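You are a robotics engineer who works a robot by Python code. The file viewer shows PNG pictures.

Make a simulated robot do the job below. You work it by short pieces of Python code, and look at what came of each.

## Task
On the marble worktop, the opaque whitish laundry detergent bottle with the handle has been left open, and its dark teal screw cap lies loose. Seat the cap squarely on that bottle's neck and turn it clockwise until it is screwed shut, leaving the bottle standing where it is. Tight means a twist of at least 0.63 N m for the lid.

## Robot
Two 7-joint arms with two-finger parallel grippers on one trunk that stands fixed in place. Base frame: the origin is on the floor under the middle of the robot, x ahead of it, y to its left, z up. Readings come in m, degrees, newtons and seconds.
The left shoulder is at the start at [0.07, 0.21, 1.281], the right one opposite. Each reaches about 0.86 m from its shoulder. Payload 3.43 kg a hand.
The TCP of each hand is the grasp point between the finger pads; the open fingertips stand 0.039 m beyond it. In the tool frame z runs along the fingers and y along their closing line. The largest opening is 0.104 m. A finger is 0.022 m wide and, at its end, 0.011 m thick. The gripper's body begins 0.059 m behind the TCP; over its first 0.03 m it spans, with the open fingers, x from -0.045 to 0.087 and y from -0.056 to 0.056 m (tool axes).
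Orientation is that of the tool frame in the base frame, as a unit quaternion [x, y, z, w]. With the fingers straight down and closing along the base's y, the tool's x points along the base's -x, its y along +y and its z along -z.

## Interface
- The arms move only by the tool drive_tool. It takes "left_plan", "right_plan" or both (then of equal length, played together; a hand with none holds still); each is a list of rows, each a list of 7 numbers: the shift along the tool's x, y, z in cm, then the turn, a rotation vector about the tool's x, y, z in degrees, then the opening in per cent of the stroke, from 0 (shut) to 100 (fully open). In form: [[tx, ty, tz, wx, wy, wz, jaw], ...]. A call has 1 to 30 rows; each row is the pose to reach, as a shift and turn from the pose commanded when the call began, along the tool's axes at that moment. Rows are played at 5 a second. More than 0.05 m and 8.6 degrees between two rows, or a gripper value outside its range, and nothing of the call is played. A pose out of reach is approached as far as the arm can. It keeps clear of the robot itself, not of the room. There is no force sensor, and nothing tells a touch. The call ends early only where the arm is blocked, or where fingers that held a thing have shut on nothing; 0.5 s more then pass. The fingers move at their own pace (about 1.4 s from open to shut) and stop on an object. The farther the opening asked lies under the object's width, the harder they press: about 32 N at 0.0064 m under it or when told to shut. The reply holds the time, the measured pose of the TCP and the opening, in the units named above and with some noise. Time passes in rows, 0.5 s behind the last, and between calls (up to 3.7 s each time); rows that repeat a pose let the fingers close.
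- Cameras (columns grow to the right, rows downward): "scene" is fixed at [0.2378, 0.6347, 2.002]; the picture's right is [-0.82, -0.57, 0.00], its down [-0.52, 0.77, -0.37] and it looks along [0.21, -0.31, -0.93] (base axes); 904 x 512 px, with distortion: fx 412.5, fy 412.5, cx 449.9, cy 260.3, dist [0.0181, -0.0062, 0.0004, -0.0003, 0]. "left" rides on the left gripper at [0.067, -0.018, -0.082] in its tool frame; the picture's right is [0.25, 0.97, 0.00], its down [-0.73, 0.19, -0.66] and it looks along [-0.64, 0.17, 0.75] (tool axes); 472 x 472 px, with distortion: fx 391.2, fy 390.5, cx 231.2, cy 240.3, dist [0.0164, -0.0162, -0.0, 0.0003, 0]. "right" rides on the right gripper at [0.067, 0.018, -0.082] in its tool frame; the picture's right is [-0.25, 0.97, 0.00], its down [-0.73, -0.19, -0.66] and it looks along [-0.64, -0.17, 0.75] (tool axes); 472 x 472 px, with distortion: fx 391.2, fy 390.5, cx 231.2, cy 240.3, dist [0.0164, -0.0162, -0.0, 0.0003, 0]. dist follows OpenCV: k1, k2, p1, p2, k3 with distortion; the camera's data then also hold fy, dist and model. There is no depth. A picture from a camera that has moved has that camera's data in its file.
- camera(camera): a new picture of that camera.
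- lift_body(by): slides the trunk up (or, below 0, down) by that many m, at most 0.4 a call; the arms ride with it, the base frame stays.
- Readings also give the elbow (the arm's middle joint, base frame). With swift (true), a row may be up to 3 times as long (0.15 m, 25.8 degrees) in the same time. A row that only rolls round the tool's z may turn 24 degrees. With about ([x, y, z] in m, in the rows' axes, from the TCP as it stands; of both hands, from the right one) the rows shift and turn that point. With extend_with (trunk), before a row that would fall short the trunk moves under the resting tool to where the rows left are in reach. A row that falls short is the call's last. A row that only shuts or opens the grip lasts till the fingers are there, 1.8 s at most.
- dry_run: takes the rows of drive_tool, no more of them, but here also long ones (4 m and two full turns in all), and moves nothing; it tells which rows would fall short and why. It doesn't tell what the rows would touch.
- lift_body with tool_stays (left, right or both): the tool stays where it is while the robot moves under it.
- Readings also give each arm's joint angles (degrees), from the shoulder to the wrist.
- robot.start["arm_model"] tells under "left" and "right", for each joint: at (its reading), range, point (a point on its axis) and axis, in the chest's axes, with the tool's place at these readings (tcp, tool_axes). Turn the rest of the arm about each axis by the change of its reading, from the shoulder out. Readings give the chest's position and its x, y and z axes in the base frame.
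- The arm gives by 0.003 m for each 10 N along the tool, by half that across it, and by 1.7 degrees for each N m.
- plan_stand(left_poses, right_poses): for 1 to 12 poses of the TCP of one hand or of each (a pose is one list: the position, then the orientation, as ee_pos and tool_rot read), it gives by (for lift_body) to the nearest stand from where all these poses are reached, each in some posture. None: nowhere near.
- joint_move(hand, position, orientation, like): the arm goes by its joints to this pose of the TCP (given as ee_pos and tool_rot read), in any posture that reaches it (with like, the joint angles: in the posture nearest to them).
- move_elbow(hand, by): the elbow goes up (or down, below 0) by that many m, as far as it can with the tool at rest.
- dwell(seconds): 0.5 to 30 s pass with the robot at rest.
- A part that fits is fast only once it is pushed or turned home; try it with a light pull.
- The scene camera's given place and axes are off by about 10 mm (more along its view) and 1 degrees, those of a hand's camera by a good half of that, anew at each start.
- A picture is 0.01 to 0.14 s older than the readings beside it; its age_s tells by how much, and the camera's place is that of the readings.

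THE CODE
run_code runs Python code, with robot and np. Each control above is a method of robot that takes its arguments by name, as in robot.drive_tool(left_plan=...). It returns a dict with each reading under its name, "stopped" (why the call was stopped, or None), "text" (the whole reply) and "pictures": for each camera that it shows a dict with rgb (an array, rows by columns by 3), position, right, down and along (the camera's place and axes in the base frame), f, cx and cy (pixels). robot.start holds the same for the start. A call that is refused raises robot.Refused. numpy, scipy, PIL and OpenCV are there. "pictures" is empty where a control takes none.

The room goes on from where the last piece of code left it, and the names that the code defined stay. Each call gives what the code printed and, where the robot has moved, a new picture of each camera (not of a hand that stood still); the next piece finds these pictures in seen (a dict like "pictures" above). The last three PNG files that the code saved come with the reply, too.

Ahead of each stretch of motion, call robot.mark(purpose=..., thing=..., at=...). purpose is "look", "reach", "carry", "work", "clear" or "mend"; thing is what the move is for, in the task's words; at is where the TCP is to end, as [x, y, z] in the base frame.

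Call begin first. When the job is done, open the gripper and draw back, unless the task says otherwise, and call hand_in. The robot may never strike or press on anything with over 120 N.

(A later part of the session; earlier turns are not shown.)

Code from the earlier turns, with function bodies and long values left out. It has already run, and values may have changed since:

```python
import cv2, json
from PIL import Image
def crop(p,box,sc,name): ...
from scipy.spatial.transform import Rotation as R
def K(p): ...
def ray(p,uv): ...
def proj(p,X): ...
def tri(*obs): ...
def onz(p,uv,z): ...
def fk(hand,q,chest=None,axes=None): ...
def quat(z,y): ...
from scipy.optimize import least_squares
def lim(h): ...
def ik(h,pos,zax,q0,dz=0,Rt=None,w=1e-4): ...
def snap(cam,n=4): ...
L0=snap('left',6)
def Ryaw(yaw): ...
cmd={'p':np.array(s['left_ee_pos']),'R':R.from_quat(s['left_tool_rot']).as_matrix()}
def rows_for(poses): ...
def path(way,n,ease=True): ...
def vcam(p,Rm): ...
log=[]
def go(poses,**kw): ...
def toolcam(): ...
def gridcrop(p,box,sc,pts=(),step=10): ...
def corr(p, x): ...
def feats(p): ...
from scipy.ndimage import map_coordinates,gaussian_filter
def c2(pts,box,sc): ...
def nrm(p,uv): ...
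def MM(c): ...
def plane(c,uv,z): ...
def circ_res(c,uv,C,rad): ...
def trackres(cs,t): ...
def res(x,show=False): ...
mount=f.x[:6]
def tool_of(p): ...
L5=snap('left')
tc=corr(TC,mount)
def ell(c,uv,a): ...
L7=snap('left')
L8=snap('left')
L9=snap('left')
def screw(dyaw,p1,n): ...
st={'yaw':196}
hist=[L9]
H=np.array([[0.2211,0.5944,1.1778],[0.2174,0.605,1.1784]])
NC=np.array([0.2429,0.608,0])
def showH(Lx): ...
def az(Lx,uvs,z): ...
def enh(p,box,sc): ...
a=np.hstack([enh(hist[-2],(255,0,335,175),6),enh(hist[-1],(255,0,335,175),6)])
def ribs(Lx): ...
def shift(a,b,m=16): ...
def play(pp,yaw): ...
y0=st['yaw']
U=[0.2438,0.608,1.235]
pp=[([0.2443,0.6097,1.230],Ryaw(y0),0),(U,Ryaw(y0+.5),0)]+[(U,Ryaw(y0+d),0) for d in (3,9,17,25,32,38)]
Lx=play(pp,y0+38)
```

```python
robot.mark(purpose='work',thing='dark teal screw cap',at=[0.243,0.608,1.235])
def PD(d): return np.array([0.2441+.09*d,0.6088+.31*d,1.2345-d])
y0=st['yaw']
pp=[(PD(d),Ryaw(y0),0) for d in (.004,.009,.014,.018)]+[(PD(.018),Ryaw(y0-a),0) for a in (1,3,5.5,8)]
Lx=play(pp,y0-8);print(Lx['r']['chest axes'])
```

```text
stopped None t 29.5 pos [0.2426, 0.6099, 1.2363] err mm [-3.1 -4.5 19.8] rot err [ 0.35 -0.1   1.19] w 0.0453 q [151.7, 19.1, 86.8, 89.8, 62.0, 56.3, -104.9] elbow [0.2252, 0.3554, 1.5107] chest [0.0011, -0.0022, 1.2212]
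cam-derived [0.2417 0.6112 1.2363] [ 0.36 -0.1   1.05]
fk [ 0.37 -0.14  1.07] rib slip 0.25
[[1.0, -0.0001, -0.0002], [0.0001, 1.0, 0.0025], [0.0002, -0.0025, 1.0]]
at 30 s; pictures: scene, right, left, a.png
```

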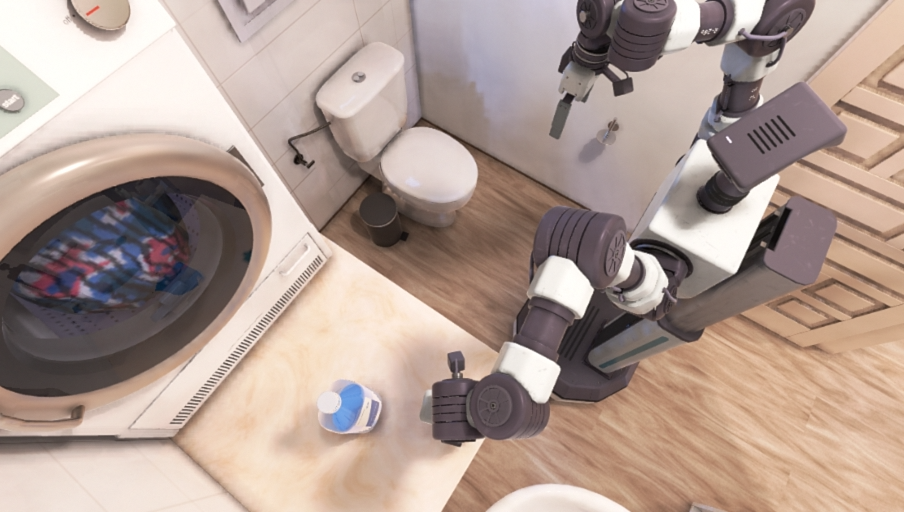

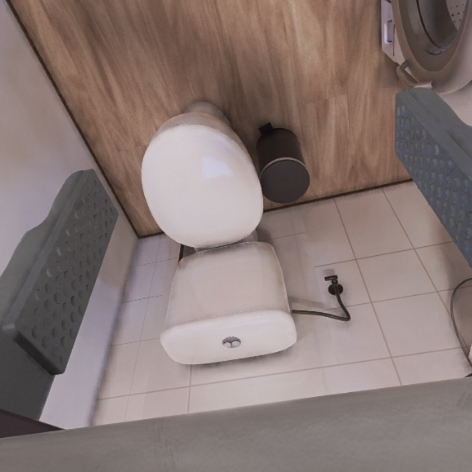

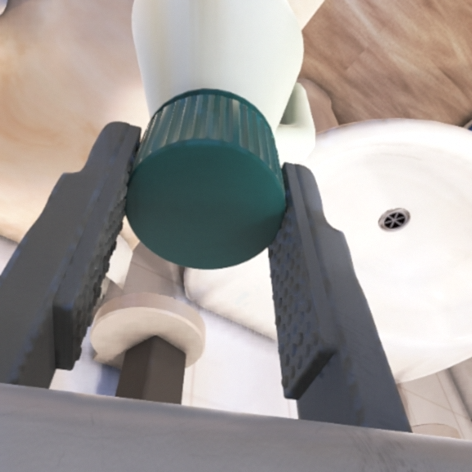

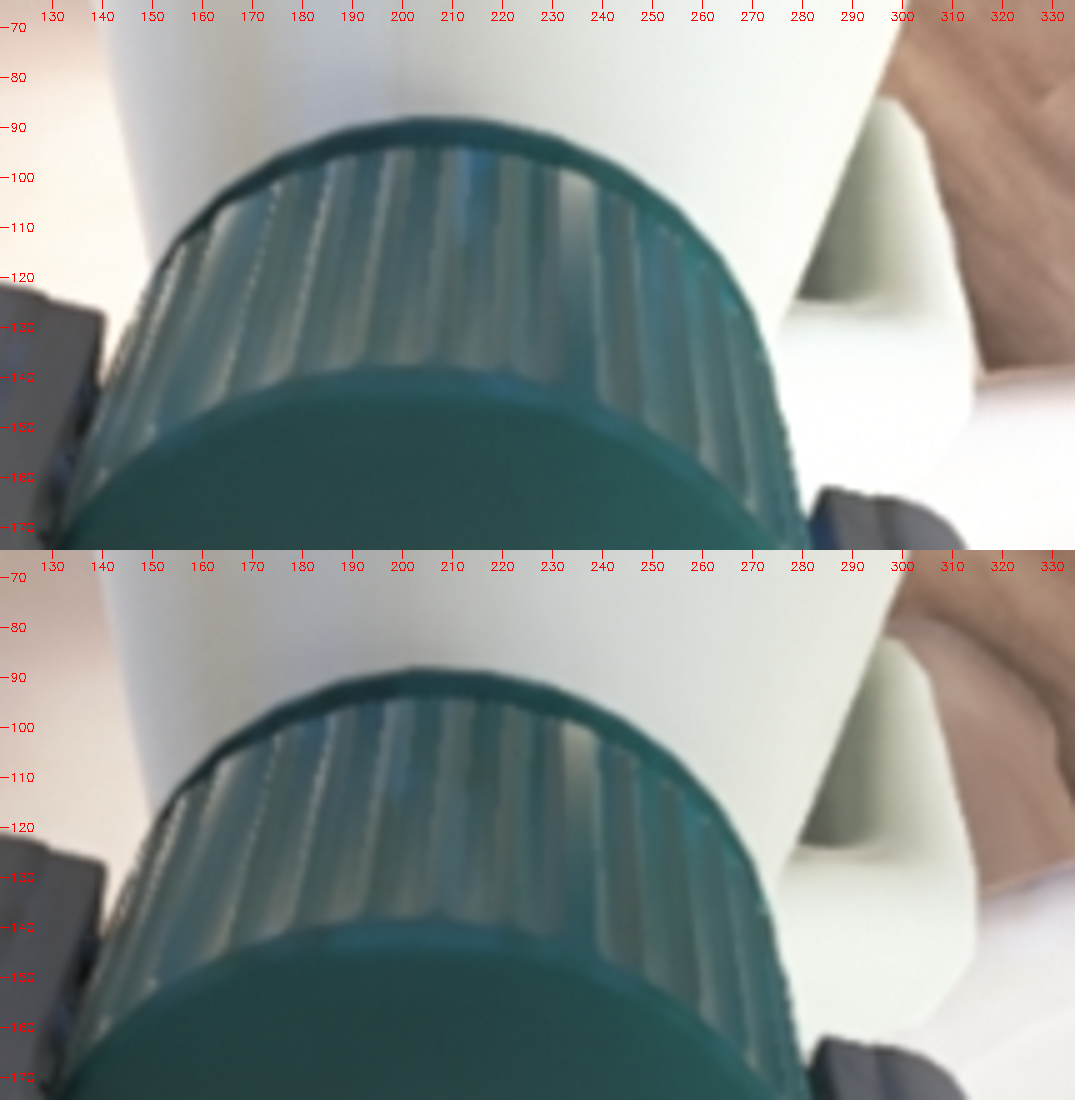

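```python
y0=st['yaw'];p0=cmd['p'].copy();p1=np.array([0.2472,0.6147,1.2345-.025])
pp=[(p0+(p1-p0)*k,Ryaw(y0),0) for k in (.5,1)]+[(p1,Ryaw(y0-a),0) for a in (1,3,5)]
Lx=play(pp,y0-5);print(Lx['r']['chest axes'])
```

```text
stopped None t 30.9 pos [0.2435, 0.6092, 1.2365] err mm [-3.7 -5.5 27. ] rot err [ 0.85 -0.22  0.85] w 0.0453 q [150.8, 19.3, 86.0, 89.6, 63.5, 55.2, -109.5] elbow [0.227, 0.3579, 1.5087] chest [0.0011, -0.0039, 1.2225]
cam-derived [0.2438 0.6095 1.2356] [ 0.72 -0.25  0.78]
fk [ 0.78 -0.36  0.87] rib slip 0.5
[[1.0, -0.0002, 0.0], [0.0002, 1.0, 0.0041], [0.0, -0.0041, 1.0]]
at 31 s; pictures: scene, left, a.png
```

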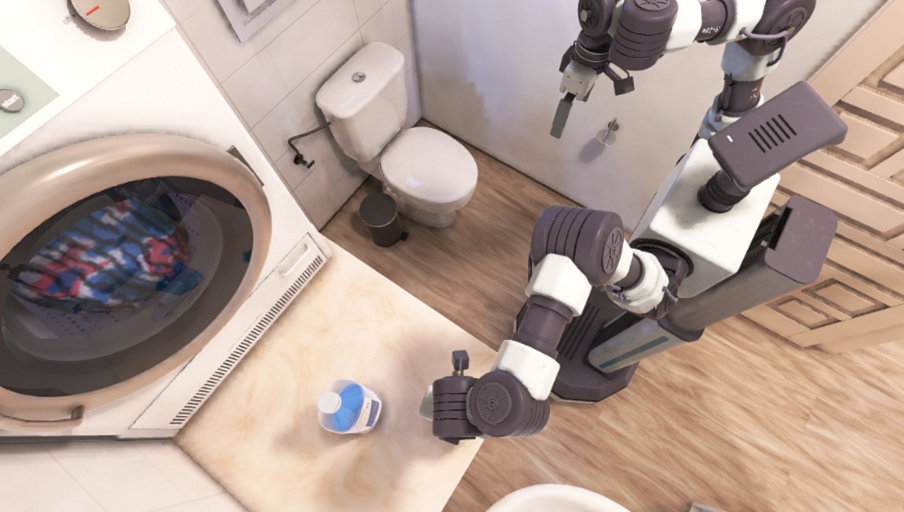

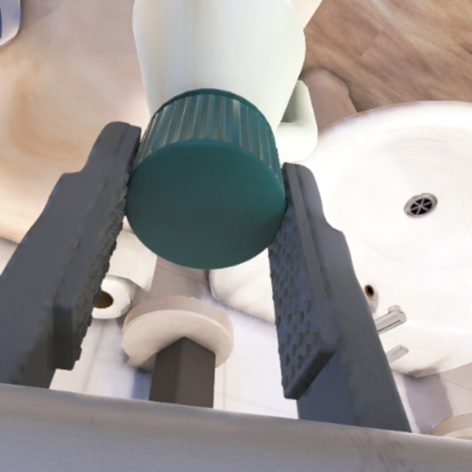

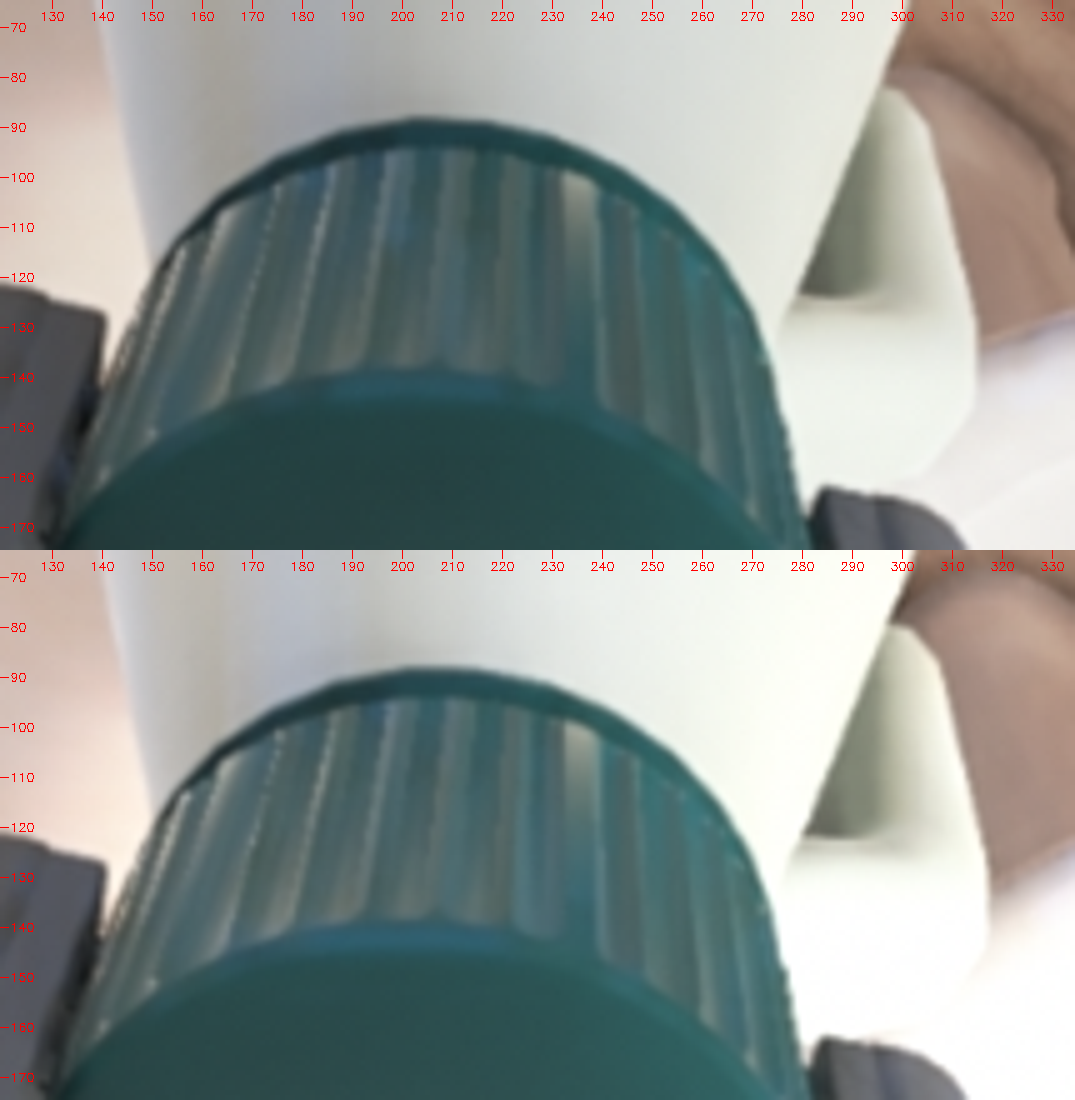

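```python
def bgrot(A,B):
    ga,gb=[cv2.cvtColor(x['rgb'],cv2.COLOR_RGB2GRAY) for x in (A,B)]
    m=np.zeros(ga.shape,np.uint8);m[0:200,335:]=255;m[200:300,385:]=255;m[300:400,420:]=255;m[285:385,125:260]=255;m[0:100,0:110]=255
    p=cv2.goodFeaturesToTrack(ga,80,.02,6,mask=m);q,ok,_=cv2.calcOpticalFlowPyrLK(ga,gb,p,None,winSize=(17,17),maxLevel=3)
    p,q=p[ok[:,0]==1,0],q[ok[:,0]==1,0]
    a,b=nrm(A,p),nrm(B,q);a/=np.linalg.norm(a,axis=1)[:,None];b/=np.linalg.norm(b,axis=1)[:,None];M=MM(corr(A,mount))
    g=least_squares(lambda w:(R.from_rotvec(w).apply(b@M.T)-a@M.T).ravel()*391,np.zeros(3),loss='cauchy',f_scale=.2)
    return np.degrees(g.x).round(3),len(p)
A=hist[-1];B=snap('left');print(bgrot(A,B))
r=robot.dwell(seconds=1.0);C=snap('left');C['r']=r
print(r['text']);print(bgrot(B,C))
def errs(Lx):
    r=Lx['r'];p,Rt=tool_of(Lx);_,Rm,_=fk('left',r['left_joint angles'],r['chest position'],r['chest axes'])
    return [R.from_matrix(x@cmd['R'].T).as_rotvec(degrees=True).round(2) for x in (Rt,Rm,R.from_quat(r['left_tool_rot']).as_matrix())],p
print(errs(C))
```

```text
(array([ 0.025, -0.003,  0.015]), 37)
t: 31.9
left_ee_pos: [0.2433, 0.6094, 1.2365]
left_tool_rot: [0.797, -0.603, -0.002, -0.008]
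left_gripper_width: 0.0453
left_joint angles: [150.8, 19.2, 86.0, 89.6, 63.5, 55.1, -109.6]
left_elbow: [0.227, 0.3579, 1.5087]
right_ee_pos: [0.3756, 0.0022, 1.3698]
right_tool_rot: [0.0, 1.0, 0.002, 0.001]
right_gripper_width: 0.1043
right_joint angles: [165.1, -8.1, -126.0, 75.6, -83.6, 82.6, 150.6]
right_elbow: [0.1764, -0.1339, 1.5524]
trunk travel left (down, up): [-0.716, 0.224]
chest position: [0.0008, -0.0037, 1.2224]
chest axes: [[1.0, 0.0, 0.0002], [0.0, 1.0, 0.0039], [-0.0002, -0.0039, 1.0]]
(array([ 0.05 , -0.071, -0.107]), 36)
([array([ 0.86, -0.27,  0.68]), array([ 0.91, -0.46,  0.74]), array([ 0.87, -0.38,  0.78])], array([0.2437, 0.6102, 1.2357]))
at 32 s; pictures: scene
```

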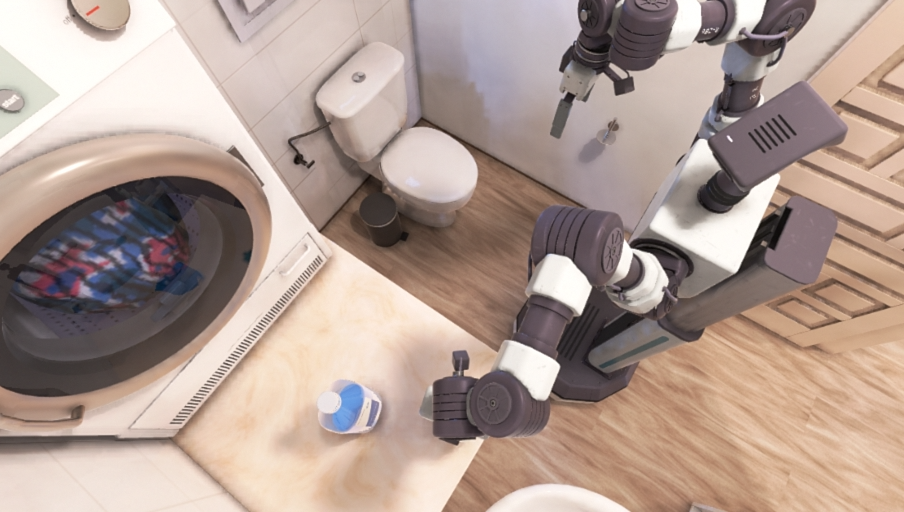

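```python
robot.mark(purpose='work',thing='dark teal screw cap',at=[0.244,0.613,1.235])
y0=st['yaw'];p0=cmd['p'].copy();p1=np.array([0.2462,0.6203,p0[2]])
pp=[(p0+(p1-p0)*k,Ryaw(y0),0) for k in (.4,.8,1)]+[(p1,Ryaw(y0-a),0) for a in (.7,1.5)]
Lx=play(pp,y0-1.5);print(Lx['r']['chest axes']);print(bgrot(C,Lx))
```

```text
stopped None t 33.2 pos [0.2441, 0.6109, 1.237] err mm [-2.1 -9.4 27.5] rot err [ 0.75 -0.16  0.72] w 0.0453 q [150.7, 20.0, 86.0, 88.6, 64.0, 55.3, -110.5] elbow [0.2248, 0.3616, 1.506] chest [0.0008, -0.0064, 1.2197]
cam-derived [0.2436 0.61   1.2361] [ 0.65 -0.25  0.68]
fk [ 0.82 -0.29  0.81] rib slip 0.75
[[1.0, 0.0, 0.0002], [0.0, 1.0, 0.0055], [-0.0002, -0.0055, 1.0]]
(array([-0.051,  0.216, -1.366]), 41)
at 33 s; pictures: scene, a.png
```

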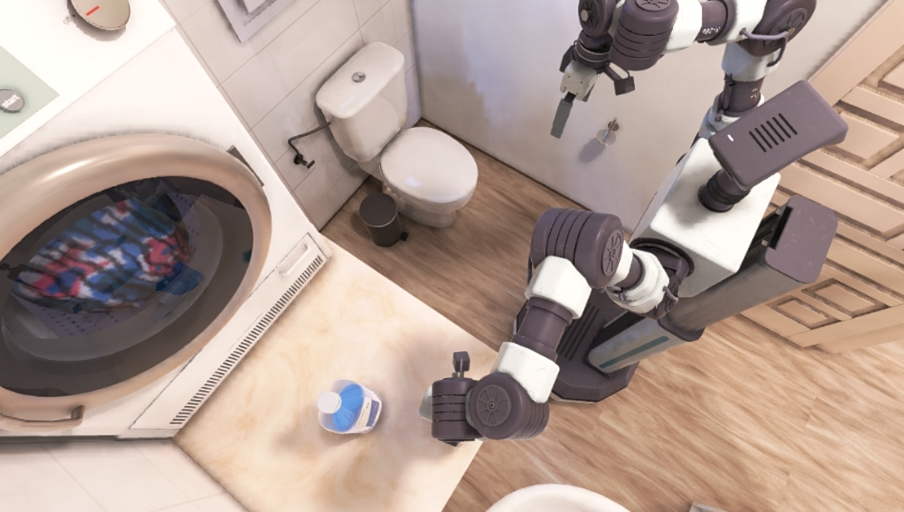

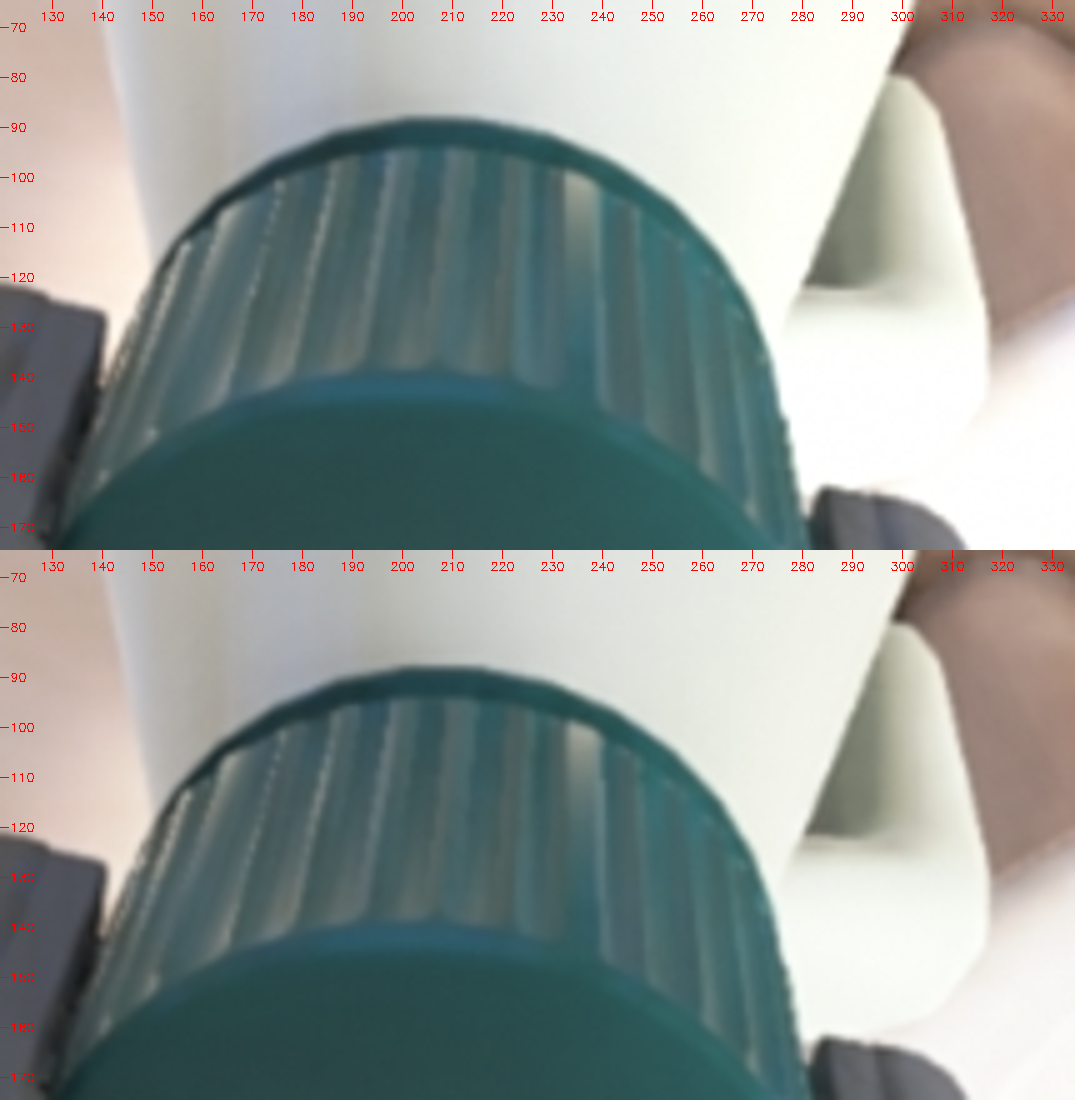

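```python
seq=[hist[2],hist[3],hist[4],hist[5],hist[6],C,hist[7]];names=['266','296','back','60N','80N','dwell','last']
cams=[corr(v,mount) for v in seq]
ref=4
gs=[cv2.cvtColor(v['rgb'],cv2.COLOR_RGB2GRAY).astype(np.float32) for v in seq]
bgm=np.zeros((472,472),np.uint8)
for poly in ([(325,8),(464,8),(464,405),(420,405),(365,220),(335,160)],[(135,268),(205,283),(262,268),(275,400),(88,380)],[(8,8),(120,8),(130,108),(95,112),(50,165),(8,235)]): cv2.fillPoly(bgm,[np.array(poly)],255)
def hp(g): 
    l=np.log(g+10);d=l-cv2.GaussianBlur(l,(0,0),5);return np.clip(128+d*500,0,255).astype(np.uint8)
p0_=cv2.goodFeaturesToTrack(hp(gs[ref]),200,.01,7,mask=bgm,blockSize=5)
def track(Lx,g):
    c=corr(Lx,mount);Hm=K(Lx)@MM(c).T@MM(cams[ref])@np.linalg.inv(K(Lx))
    w=cv2.warpPerspective(g,Hm,(472,472),flags=cv2.INTER_CUBIC|cv2.WARP_INVERSE_MAP,borderMode=cv2.BORDER_REPLICATE)
    a,b=hp(gs[ref]),hp(np.clip(w,0,255))
    q,ok,_=cv2.calcOpticalFlowPyrLK(a,b,p0_,None,winSize=(15,15),maxLevel=2)
    pb,ok2,_=cv2.calcOpticalFlowPyrLK(b,a,q,None,winSize=(15,15),maxLevel=2)
    uv=cv2.perspectiveTransform(q,Hm)[:,0];ii=np.clip(uv.round().astype(int),0,471)
    return uv,(ok[:,0]==1)&(np.linalg.norm(pb-p0_,axis=2)[:,0]<.15)&(bgm[ii[:,1],ii[:,0]]>0)
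def BA(seq):
    cams_=[corr(v,mount) for v in seq]
    T=[track(v,cv2.cvtColor(v['rgb'],cv2.COLOR_RGB2GRAY).astype(np.float32)) for v in seq];print([t[1].sum() for t in T])
    n0=nrm(L0,p0_[:,0]);NN=[nrm(L0,t[0]) for t in T];n=len(seq)
    pri=[]
    for v in seq:
        p,Rt=tool_of(v);r=v['r'];pri.append(((p+r['left_ee_pos'])/2,R.concatenate([R.from_matrix(Rt),R.from_quat(r['left_tool_rot'])]).mean().as_matrix()))
    def poses(x): return [(pri[i][0]+x[6*i:6*i+3],R.from_rotvec(x[6*i+3:6*i+6]).as_matrix()@pri[i][1]) for i in range(n)]
    def f_(x):
        ps=[(p+Rm@tc['position'],Rm@MM(tc)) for p,Rm in poses(x)];iv=x[6*n:]
        X=ps[ref][0]+(n0@ps[ref][1].T)/iv[:,None];o=[(x[:6*n].reshape(n,6)/([.0005]*3+[.001]*3)).ravel(),(iv-1.4)/.7]
        for i in range(n):
            if i==ref:continue
            c=(X-ps[i][0])@ps[i][1];e=((c[:,:2]/c[:,2:]-NN[i][:,:2])[T[i][1]]*391/.15).ravel();o.append(np.sign(e)*np.sqrt(np.log1p(e*e)))
        return np.concatenate(o)
    g=least_squares(f_,np.r_[np.zeros(6*n),np.full(len(n0),1.4)],x_scale=np.r_[np.full(6*n,.001),np.full(len(n0),.3)],max_nfev=60)
    out=[]
    for p,Rm in poses(g.x):
        yaw=np.degrees(np.arctan2(Rm[1,0],Rm[0,0]));out.append((p,Rm))
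        print((p*1000).round(1),'yaw',yaw.round(2),'tilt',R.from_matrix(Rm@Ryaw(yaw).T).as_rotvec(degrees=True)[:2].round(2),'axis at base',((p+Rm[:,2]*.355)[:2]*1000).round(1))
    return out
PS=BA(seq)
# bottle in the hand: sub-pixel edges
def edge(Lx,uv,nv,half=3.5,ln=3):
    g=Lx['rgb'].astype(float);nv=np.array(nv,float);nv/=np.linalg.norm(nv);tv=np.array([-nv[1],nv[0]]);s_=np.arange(-half-1,half+1.01,.1)
    pr=np.array([np.mean([map_coordinates(g[...,k],[uv[1]+s_*nv[1]+t*tv[1],uv[0]+s_*nv[0]+t*tv[0]],order=1) for t in np.arange(-ln,ln+.1,.5)],0) for k in range(3)])
    d=np.linalg.norm(gaussian_filter(pr,(0,6),order=(0,1),mode='nearest'),axis=0)[10:-10];w=np.clip(d-.6*d.max(),0,None);return (w@s_[10:-10])/w.sum()
E={'ringtop':((207,88),(0,1)),'ringL':((166,101.5),(.65,.76)),'ringR':((255,106),(-.7,.7)),'capfar':((207,269),(0,1)),'L30':((133,30),(1,-.1)),'L70':((140,70),(1,-.2)),'L110':((148,110),(1,-.2)),'R55':((303,55),(1,0)),'R74':((298,74),(1,.4)),'Hout100':((308,100),(1,-.25)),'Hout120':((313,120),(1,-.25)),'Hlow':((302,85),(.7,-.7)),'Hnear':((287,123.5),(0,1))}
print(list(E))
for nme,v in zip(names,seq): print(nme.ljust(6),np.array([edge(v,*e) for e in E.values()]).round(2),v['r']['chest axes'][2])
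```

```text
[np.int64(45), np.int64(4), np.int64(19), np.int64(46), np.int64(74), np.int64(71), np.int64(64)]
[ 244.8  608.  1236.6] yaw -69.75 tilt [-0.09 -0.14] axis at base [245.6 607.5]
[ 243.2  608.8 1236. ] yaw -99.43 tilt [-0.2 -0. ] axis at base [243.2 607.6]
[ 242.7  606.1 1236.6] yaw -61.98 tilt [ 0.15 -0.08] axis at base [243.2 607. ]
[ 242.2  610.2 1236.1] yaw -68.86 tilt [ 0.32 -0.12] axis at base [242.9 612.2]
[ 244.2  609.1 1235.9] yaw -74.15 tilt [ 0.84 -0.23] axis at base [245.7 614.3]
[ 243.7  609.3 1236.1] yaw -74.31 tilt [ 0.86 -0.34] axis at base [245.8 614.6]
[ 243.   611.  1235.9] yaw -75.78 tilt [ 0.71 -0.23] axis at base [244.5 615.4]
['ringtop', 'ringL', 'ringR', 'capfar', 'L30', 'L70', 'L110', 'R55', 'R74', 'Hout100', 'Hout120', 'Hlow', 'Hnear']
266    [-0.1  -0.19  0.3   0.03 -1.99 -1.17 -0.09 -1.55 -0.56 -3.27 -3.26 -3.41  3.06] [0.002, -0.0005, 1.0]
296    [-0.1  -0.06  0.14 -0.   -2.16 -1.33 -1.08 -1.02 -0.26 -1.47 -1.25 -1.88  1.42] [0.0014, -0.0007, 1.0]
back   [-0.02 -0.14  0.1  -0.02 -1.69  0.09  0.12 -0.78 -0.01 -1.61 -1.51 -2.14  1.51] [0.0021, 0.0024, 1.0]
60N    [ 0.21  0.06  0.24  0.01 -1.38 -0.69  0.14 -0.19  0.16 -0.29 -0.32 -0.47  0.64] [0.0002, -0.0025, 1.0]
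80N    [ 0.05  0.13 -0.03 -0.46 -0.48  0.01  0.73  1.5   1.    2.32  2.16  2.76 -1.27] [0.0, -0.0041, 1.0]
dwell  [-0.14  0.01 -0.24 -0.67  0.1   0.35  1.06  1.91  1.45  2.68  2.46  3.04 -1.36] [-0.0002, -0.0039, 1.0]
last   [-0.16 -0.03 -0.3  -0.18 -0.11  0.24  0.93  1.74  1.17  2.58  2.32  3.07 -1.51] [-0.0002, -0.0055, 1.0]
at 33 s; pictures: none, as the robot has not moved
```

```python
r=hist[-1]['r'];q=np.array(r['left_joint angles']);p,Rm,pts=fk('left',q)
J=np.zeros((6,7))
for i in range(7):
    d=q.copy();d[i]+=.1;p2,R2,_=fk('left',d);J[:3,i]=(p2-p)/np.radians(.1);J[3:,i]=R.from_matrix(R2@np.linalg.inv(Rm)).as_rotvec()/np.radians(.1)
print(J.round(3))
for Fv in ([0,0,65],[0,-8,0],[8,0,0]):
    W=np.r_[Fv,np.cross([0,0,-.02],Fv)];tau=J.T@W;print(Fv,'tau',tau.round(2))
    print(' per joint at 2000 Nm/rad (mm, deg):\n',((J*tau/2000)*np.array([1000]*3+[57.3]*3)[:,None]).round(2))
for nme,v,(pp_,Rm) in zip(names,seq,PS):
    r=v['r'];print(nme,r['chest position'],r['chest axes'][2],r['chest axes'][0][1],r['right_ee_pos'],r['right_elbow'])
```

```text
[[-0.012 -0.2    0.33  -0.113  0.108 -0.164  0.   ]
 [-0.     0.095 -0.138 -0.224 -0.156 -0.114  0.   ]
 [ 0.174 -0.356 -0.128 -0.22  -0.001 -0.001  0.   ]
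 [-0.    -0.872 -0.46  -0.858 -0.465 -0.571 -0.003]
 [-1.     0.    -0.342 -0.066 -0.319  0.821 -0.007]
 [-0.     0.489 -0.819  0.509 -0.826  0.004  1.   ]]
[0, 0, 65] tau [ 11.31 -23.12  -8.31 -14.3   -0.04  -0.07   0.  ]
 per joint at 2000 Nm/rad (mm, deg):
 [[-0.07  2.31 -1.37  0.81 -0.    0.01  0.  ]
 [-0.   -1.1   0.57  1.6   0.    0.    0.  ]
 [ 0.98  4.11  0.53  1.57  0.    0.    0.  ]
 [-0.    0.58  0.11  0.35  0.    0.   -0.  ]
 [-0.32 -0.    0.08  0.03  0.   -0.   -0.  ]
 [-0.   -0.32  0.2  -0.21  0.   -0.    0.  ]]
[0, -8, 0] tau [ 0.   -0.62  1.17  1.93  1.32  1.    0.  ]
 per joint at 2000 Nm/rad (mm, deg):
 [[-0.    0.06  0.19 -0.11  0.07 -0.08  0.  ]
 [-0.   -0.03 -0.08 -0.22 -0.1  -0.06  0.  ]
 [ 0.    0.11 -0.08 -0.21 -0.   -0.    0.  ]
 [-0.    0.02 -0.02 -0.05 -0.02 -0.02 -0.  ]
 [-0.   -0.   -0.01 -0.   -0.01  0.02 -0.  ]
 [-0.   -0.01 -0.03  0.03 -0.03  0.    0.  ]]
[8, 0, 0] tau [ 0.07 -1.6   2.7  -0.9   0.91 -1.44  0.  ]
 per joint at 2000 Nm/rad (mm, deg):
 [[-0.    0.16  0.44  0.05  0.05  0.12  0.  ]
 [-0.   -0.08 -0.19  0.1  -0.07  0.08  0.  ]
 [ 0.01  0.28 -0.17  0.1  -0.    0.    0.  ]
 [-0.    0.04 -0.04  0.02 -0.01  0.02 -0.  ]
 [-0.   -0.   -0.03  0.   -0.01 -0.03 -0.  ]
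 [-0.   -0.02 -0.06 -0.01 -0.02 -0.    0.  ]]
266 [0.0037, -0.0012, 1.2208] [0.002, -0.0005, 1.0] -0.0003 [0.3785, 0.0065, 1.3701] [0.1765, -0.1343, 1.5521]
296 [0.0007, -0.0011, 1.2211] [0.0014, -0.0007, 1.0] 0.0001 [0.3776, 0.0061, 1.3695] [0.1801, -0.1385, 1.5558]
back [0.0022, 0.0031, 1.2209] [0.0021, 0.0024, 1.0] 0.0001 [0.3777, 0.0086, 1.3712] [0.1756, -0.1351, 1.5552]
60N [0.0011, -0.0022, 1.2212] [0.0002, -0.0025, 1.0] -0.0001 [0.3772, 0.0033, 1.3702] [0.1764, -0.1339, 1.5524]
80N [0.0011, -0.0039, 1.2225] [0.0, -0.0041, 1.0] -0.0002 [0.3759, 0.0019, 1.3697] [0.1764, -0.1339, 1.5524]
dwell [0.0008, -0.0037, 1.2224] [-0.0002, -0.0039, 1.0] 0.0 [0.3756, 0.0022, 1.3698] [0.1764, -0.1339, 1.5524]
last [0.0008, -0.0064, 1.2197] [-0.0002, -0.0055, 1.0] 0.0 [0.3758, 0.0004, 1.369] [0.1793, -0.1344, 1.5503]
at 33 s; pictures: none, as the robot has not moved
```

```python
def trial(xy,tw,z=None):
    y0=st['yaw'];p0=cmd['p'].copy();p1=np.array([*xy,p0[2] if z is None else z])
    pp=[(p0+(p1-p0)*k,Ryaw(y0),0) for k in (.6,1)]+[(p1,Ryaw(y0-a),0) for a in (tw/2,tw)]
    Lx=play(pp,y0-tw);print(Lx['r']['chest axes'][2]);print(bgrot(hist[-2],Lx));print(np.array([edge(Lx,*e) for e in E.values()]).round(2))
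trial((0.2475,0.6172),1.5)
```

```text
stopped None t 34.3 pos [0.2442, 0.6106, 1.237] err mm [-3.3 -6.6 27.5] rot err [ 0.84 -0.24  1.32] w 0.0453 q [150.3, 19.6, 85.7, 88.9, 64.3, 55.0, -111.5] elbow [0.2319, 0.3578, 1.5031] chest [-0.0011, -0.0051, 1.2205]
cam-derived [0.2435 0.6108 1.2357] [ 0.87 -0.15  1.26]
fk [ 1.03 -0.19  1.27] rib slip 0.75
[-0.0008, -0.0047, 1.0]
(array([ 0.126,  0.13 , -0.837]), 45)
[-0.16 -0.25 -0.43 -0.27 -0.31  0.14  0.89  1.83  0.87  3.12  3.03  3.4  -2.58]
at 34 s; pictures: scene, a.png
```

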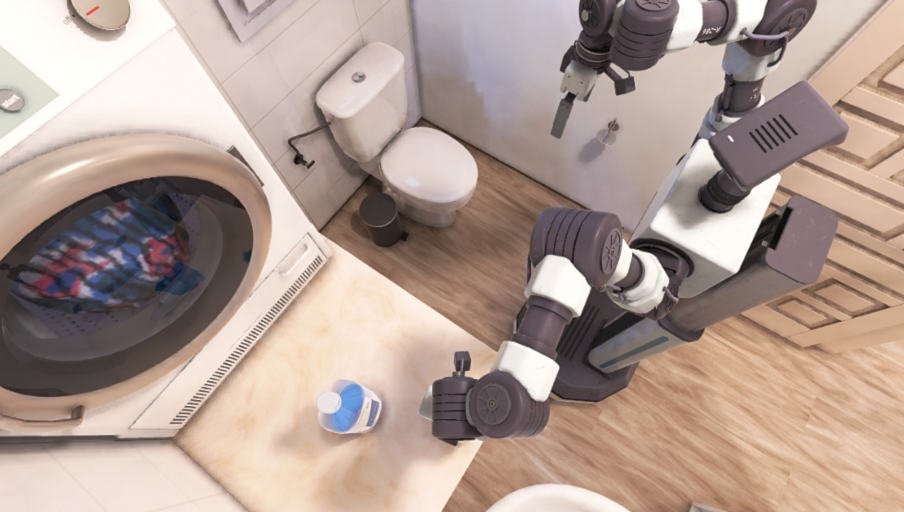

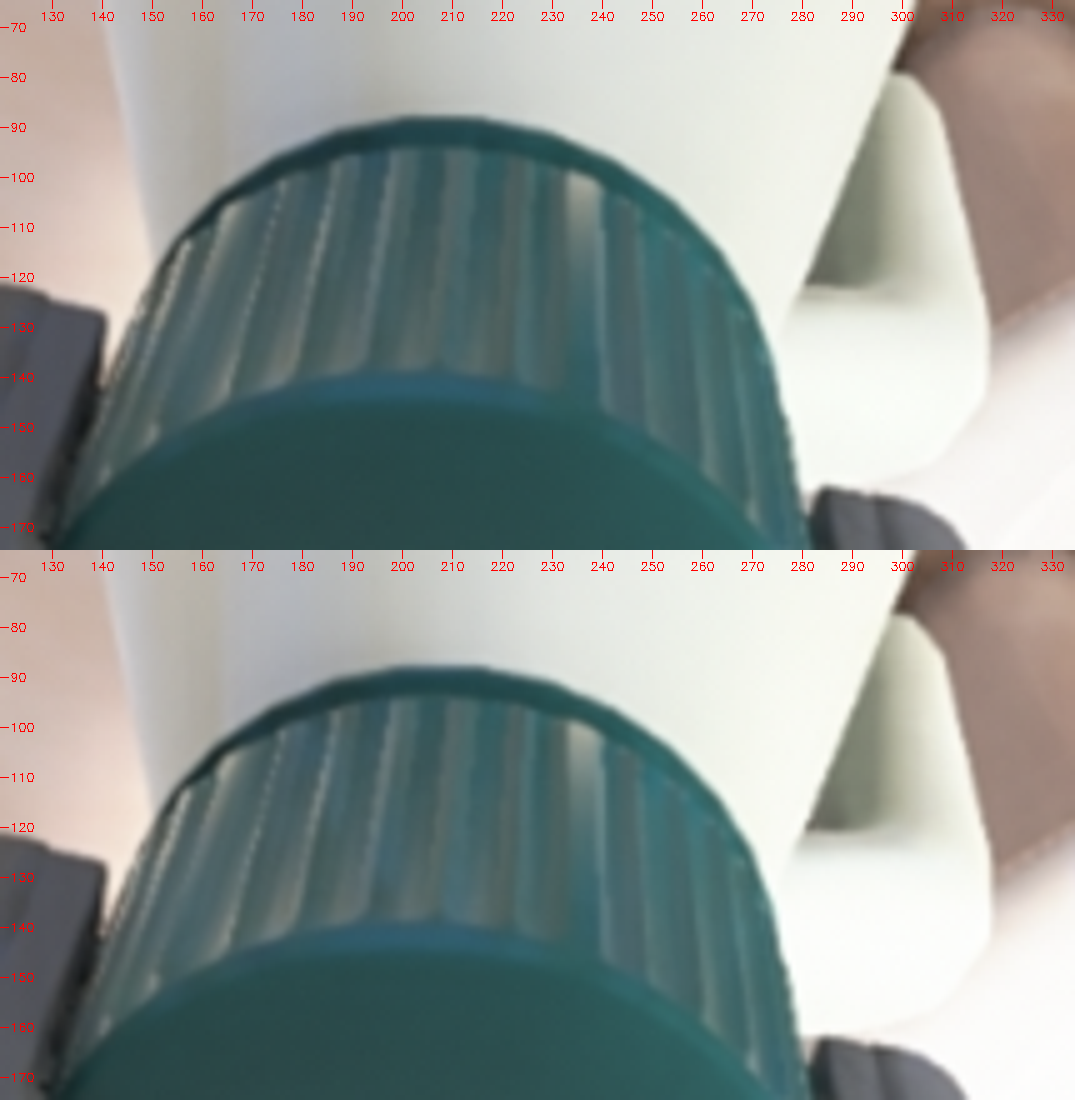

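```python
y0=st['yaw'];p1=cmd['p'].copy()
Lx=play([(p1,Ryaw(y0-a),0) for a in (.8,1.5)],y0-1.5);print(Lx['r']['chest axes'][2]);print(bgrot(hist[-2],Lx));print(np.array([edge(Lx,*e) for e in E.values()]).round(2))
```

```text
stopped None t 35.0 pos [0.2442, 0.6107, 1.237] err mm [-3.3 -6.5 27.5] rot err [ 0.82 -0.09  1.68] w 0.0453 q [150.2, 19.6, 85.5, 88.9, 64.6, 54.9, -112.5] elbow [0.2301, 0.3588, 1.5049] chest [-0.0007, -0.0047, 1.2203]
cam-derived [0.2431 0.6113 1.2353] [0.89 0.02 1.49]
fk [ 1.02 -0.19  1.67] rib slip 0.75
[-0.0005, -0.0043, 1.0]
(array([-0.051,  0.163, -0.937]), 51)
[-0.2  -0.21 -0.4  -0.32 -0.98 -0.21  0.7   1.49  0.47  3.35  3.34 -1.11 -3.17]
at 35 s; pictures: scene, a.png
```

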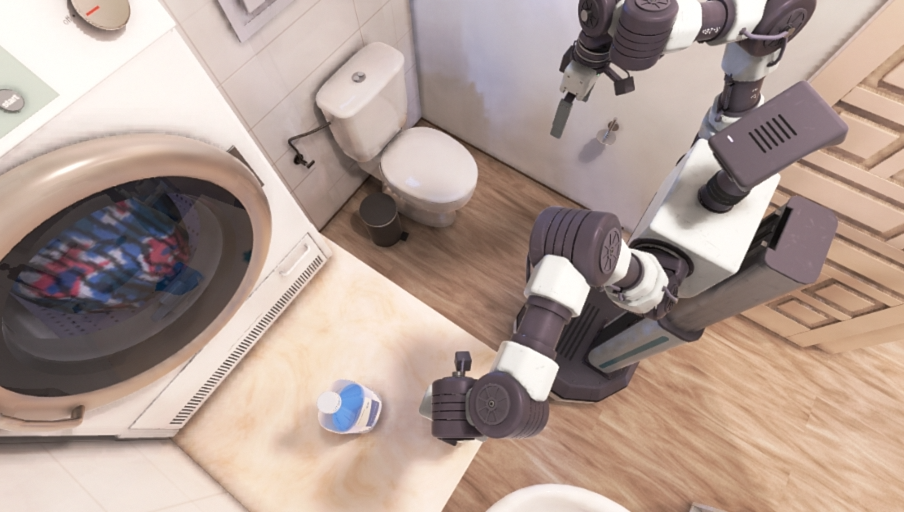

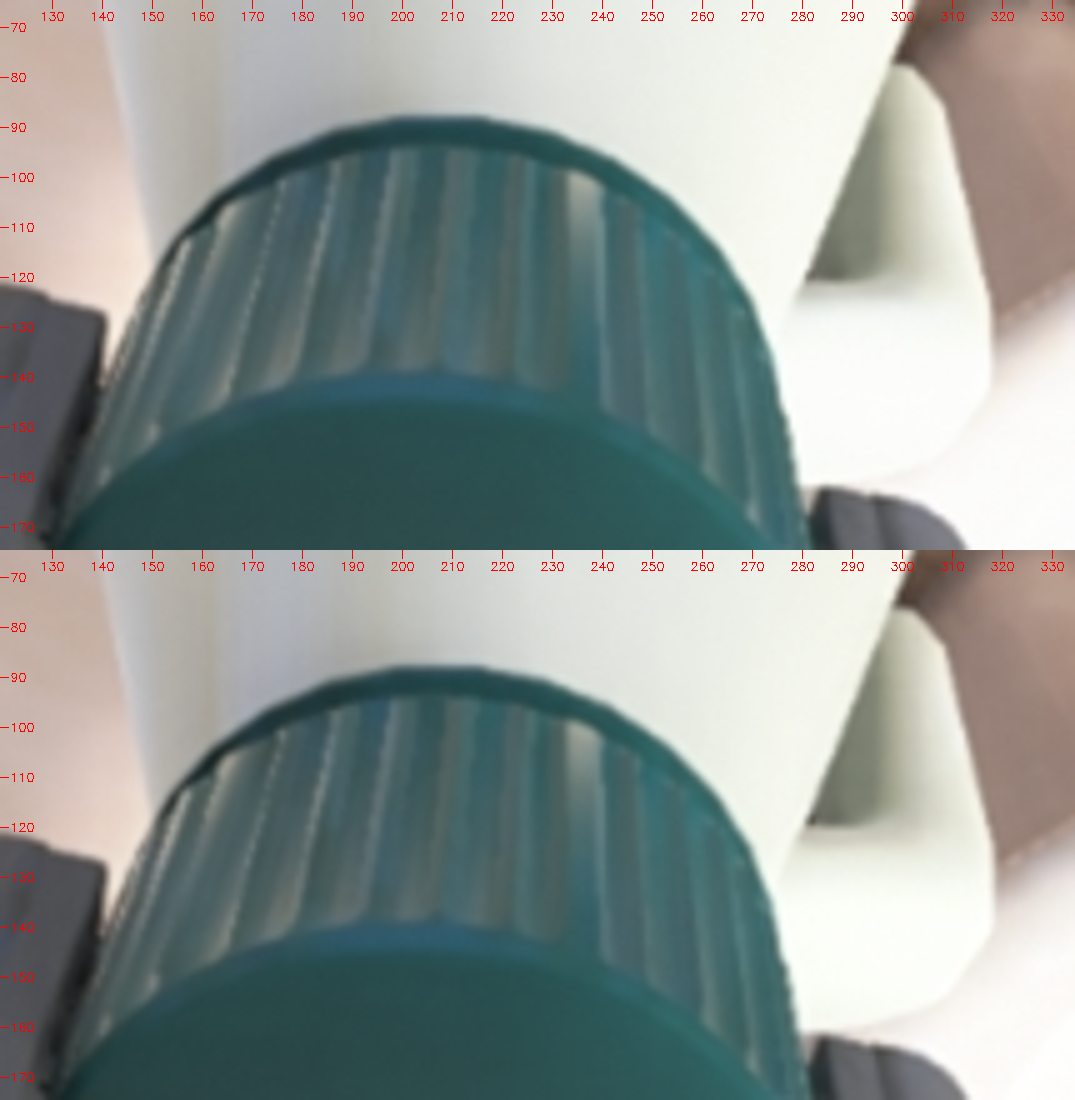

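```python
y0=st['yaw'];p1=cmd['p'].copy()+[0,.0003,0]
Lx=play([(p1,Ryaw(y0-a),0) for a in (.8,1.5)],y0-1.5);print(Lx['r']['chest axes'][2]);print(bgrot(hist[-2],Lx))
print([round(edge(h,(287,120),(0,1)),2) for h in hist[-4:]])
```

```text
stopped None t 35.8 pos [0.2442, 0.6108, 1.2369] err mm [-3.3 -6.7 27.4] rot err [ 0.75 -0.19  1.39] w 0.0453 q [150.2, 19.7, 85.3, 88.8, 65.2, 54.9, -113.9] elbow [0.23, 0.3583, 1.5041] chest [0.0, -0.0046, 1.2211]
cam-derived [0.2433 0.6102 1.2359] [ 0.71 -0.13  1.34]
fk [ 0.81 -0.3   1.44] rib slip 0.5
[-0.0004, -0.004, 1.0]
(array([-0.169,  0.065, -1.867]), 58)
[np.float64(1.99), np.float64(0.91), np.float64(-0.09), np.float64(-1.7)]
at 36 s; pictures: scene, a.png
```

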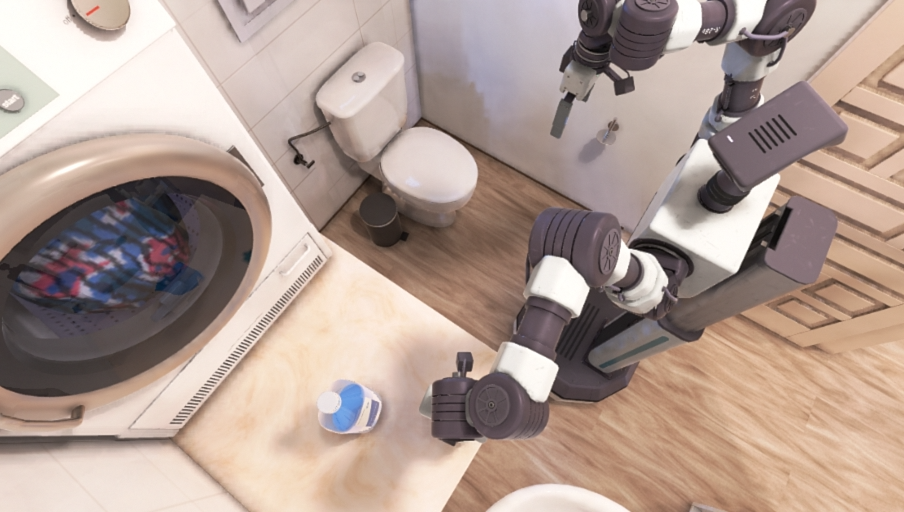

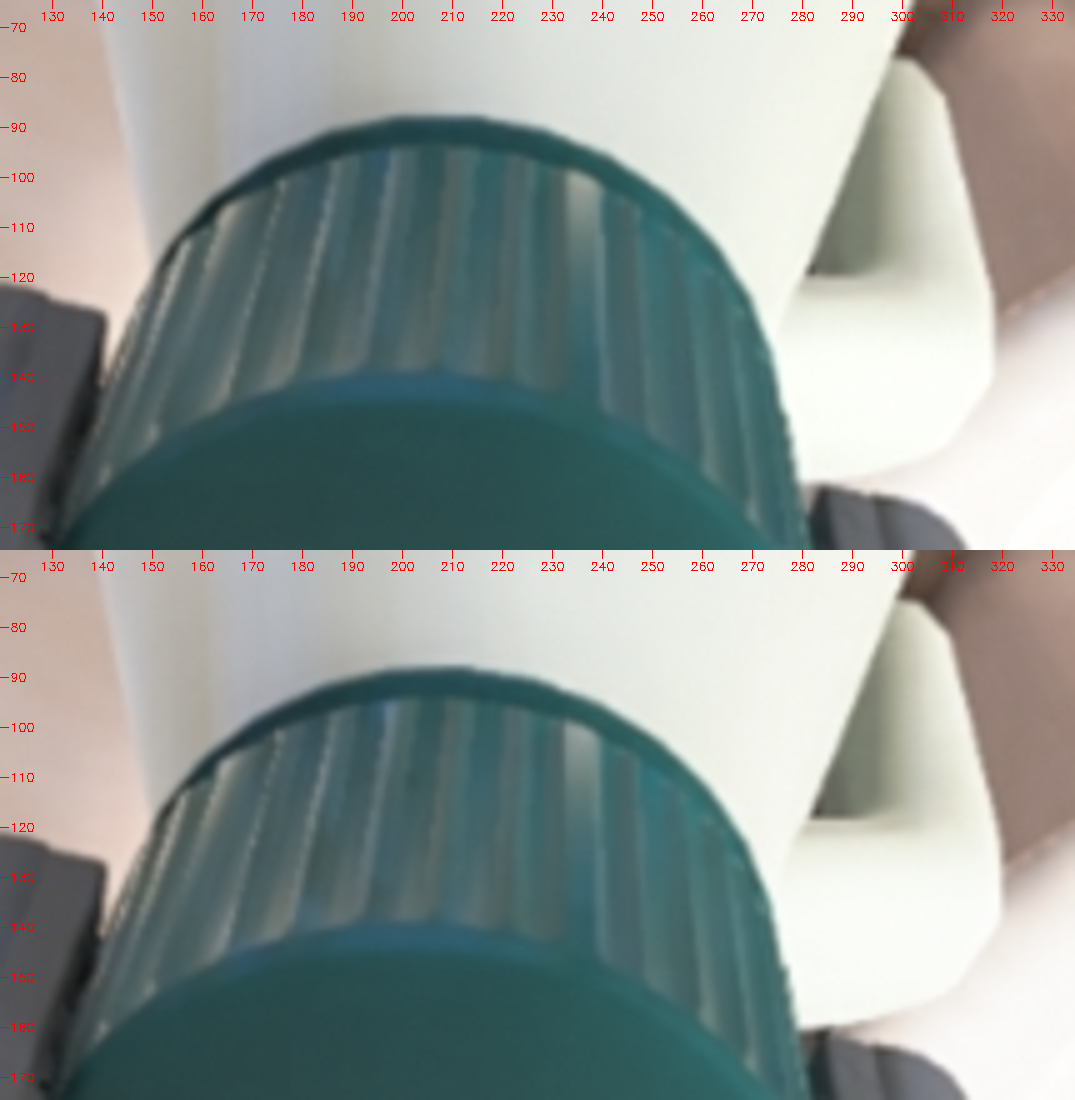

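```python
def ribs2(Lx):
    th=np.radians(np.arange(-70,55,.1));g=np.log(Lx['rgb'].astype(float)[...,0]+5);o=[]
    for z in np.arange(.013,.032,.0005):
        uv=proj(tc,np.c_[.0231*np.cos(th),.0231*np.sin(th),np.full(len(th),z)]);o.append(map_coordinates(g,[uv[:,1],uv[:,0]],order=3))
    return np.gradient(gaussian_filter(np.mean(o,0),3))
def sh2(a,b,m=30):
    c=[np.dot(a[m:-m],b[m+k:len(b)-m+k]) for k in range(-m,m+1)];return round((np.argmax(c)-m)*.1,1)
RB=[ribs2(h) for h in hist[5:]]
print('rib steps',[sh2(a,b) for a,b in zip(RB,RB[1:])])
E2=dict(E);E2.update({'Hout100':((311,100),(1,-.25)),'Hout120':((316,120),(1,-.25)),'Hlow':((305,80),(.7,-.7)),'Hnear':((287,120),(0,1))})
zs={'ringtop':.039,'ringL':.039,'ringR':.039,'capfar':.007,'L30':.125,'L70':.095,'L110':.07,'R55':.125,'R74':.11,'Hout100':.10,'Hout120':.085,'Hlow':.12,'Hnear':.064}
A_=[]
for k,(uv,nv) in E2.items():
    X=plane(tc,[uv],zs[k])[0][0];nv=np.array(nv,float);nv/=np.linalg.norm(nv);c_=np.array([0,0,.02]);row=[]
    for j in range(6):
        d=np.zeros(3);d[j%3]=1
        X2=X+d*.001 if j<3 else c_+R.from_rotvec(d*np.radians(1)).apply(X-c_)
        row.append((proj(tc,X2)[0]-proj(tc,X)[0])@nv)
    A_.append(row)
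A_=np.array(A_)
def rel(Lx,ref_=None):
    e=np.array([edge(Lx,*v) for v in E2.values()])-np.array([edge(ref_ or hist[7],*v) for v in E2.values()])
    x=np.linalg.lstsq(np.vstack([A_,np.eye(6)[:3]*1.0]),np.r_[e,0,0,0],rcond=None)[0];return x.round(2),np.abs(A_@x-e).max().round(2)
for h in hist[6:]:print(rel(h))
```

```text
rib steps [np.float64(0.1), np.float64(0.3), np.float64(0.1), np.float64(-0.1), np.float64(-0.3)]
(array([-0.06, -0.  ,  0.12, -0.02, -0.22, -0.21]), np.float64(0.23))
(array([0., 0., 0., 0., 0., 0.]), np.float64(0.0))
(array([-0.  ,  0.  ,  0.03, -0.01,  0.15, -0.64]), np.float64(0.11))
(array([ 0.01,  0.06,  0.06, -0.01,  0.03, -1.62]), np.float64(0.26))
(array([-0.04,  0.08,  0.06, -0.28, -0.22, -3.47]), np.float64(0.38))
at 36 s; pictures: none, as the robot has not moved
```

```python
def twist(a,n,dxy=(0,0)):
    y0=st['yaw'];p0=cmd['p'].copy();d=np.r_[dxy,0]
    Lx=play([(p0+d,Ryaw(y0-a*k/n),0) for k in range(1,n+1)],y0-a);print(Lx['r']['chest axes'][2],'hand',bgrot(hist[-2],Lx),'rib',sh2(ribs2(hist[-2]),ribs2(Lx)));return Lx
Lx=twist(5,4,(0,.0003))
```

```text
stopped None t 36.9 pos [0.2441, 0.6114, 1.2369] err mm [-3.4 -6.4 27.4] rot err [ 0.58 -0.22  1.43] w 0.0453 q [149.7, 20.1, 84.7, 88.2, 66.6, 54.5, -118.1] elbow [0.2296, 0.3585, 1.4987] chest [0.0001, -0.0049, 1.2212]
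cam-derived [0.2429 0.6103 1.2354] [ 0.61 -0.22  1.4 ]
fk [ 0.82 -0.32  1.47] rib slip 0.25
[-0.0003, -0.0043, 1.0] hand (array([-0.135,  0.306, -4.427]), 53) rib -0.1
at 37 s; pictures: scene, left, a.png
```

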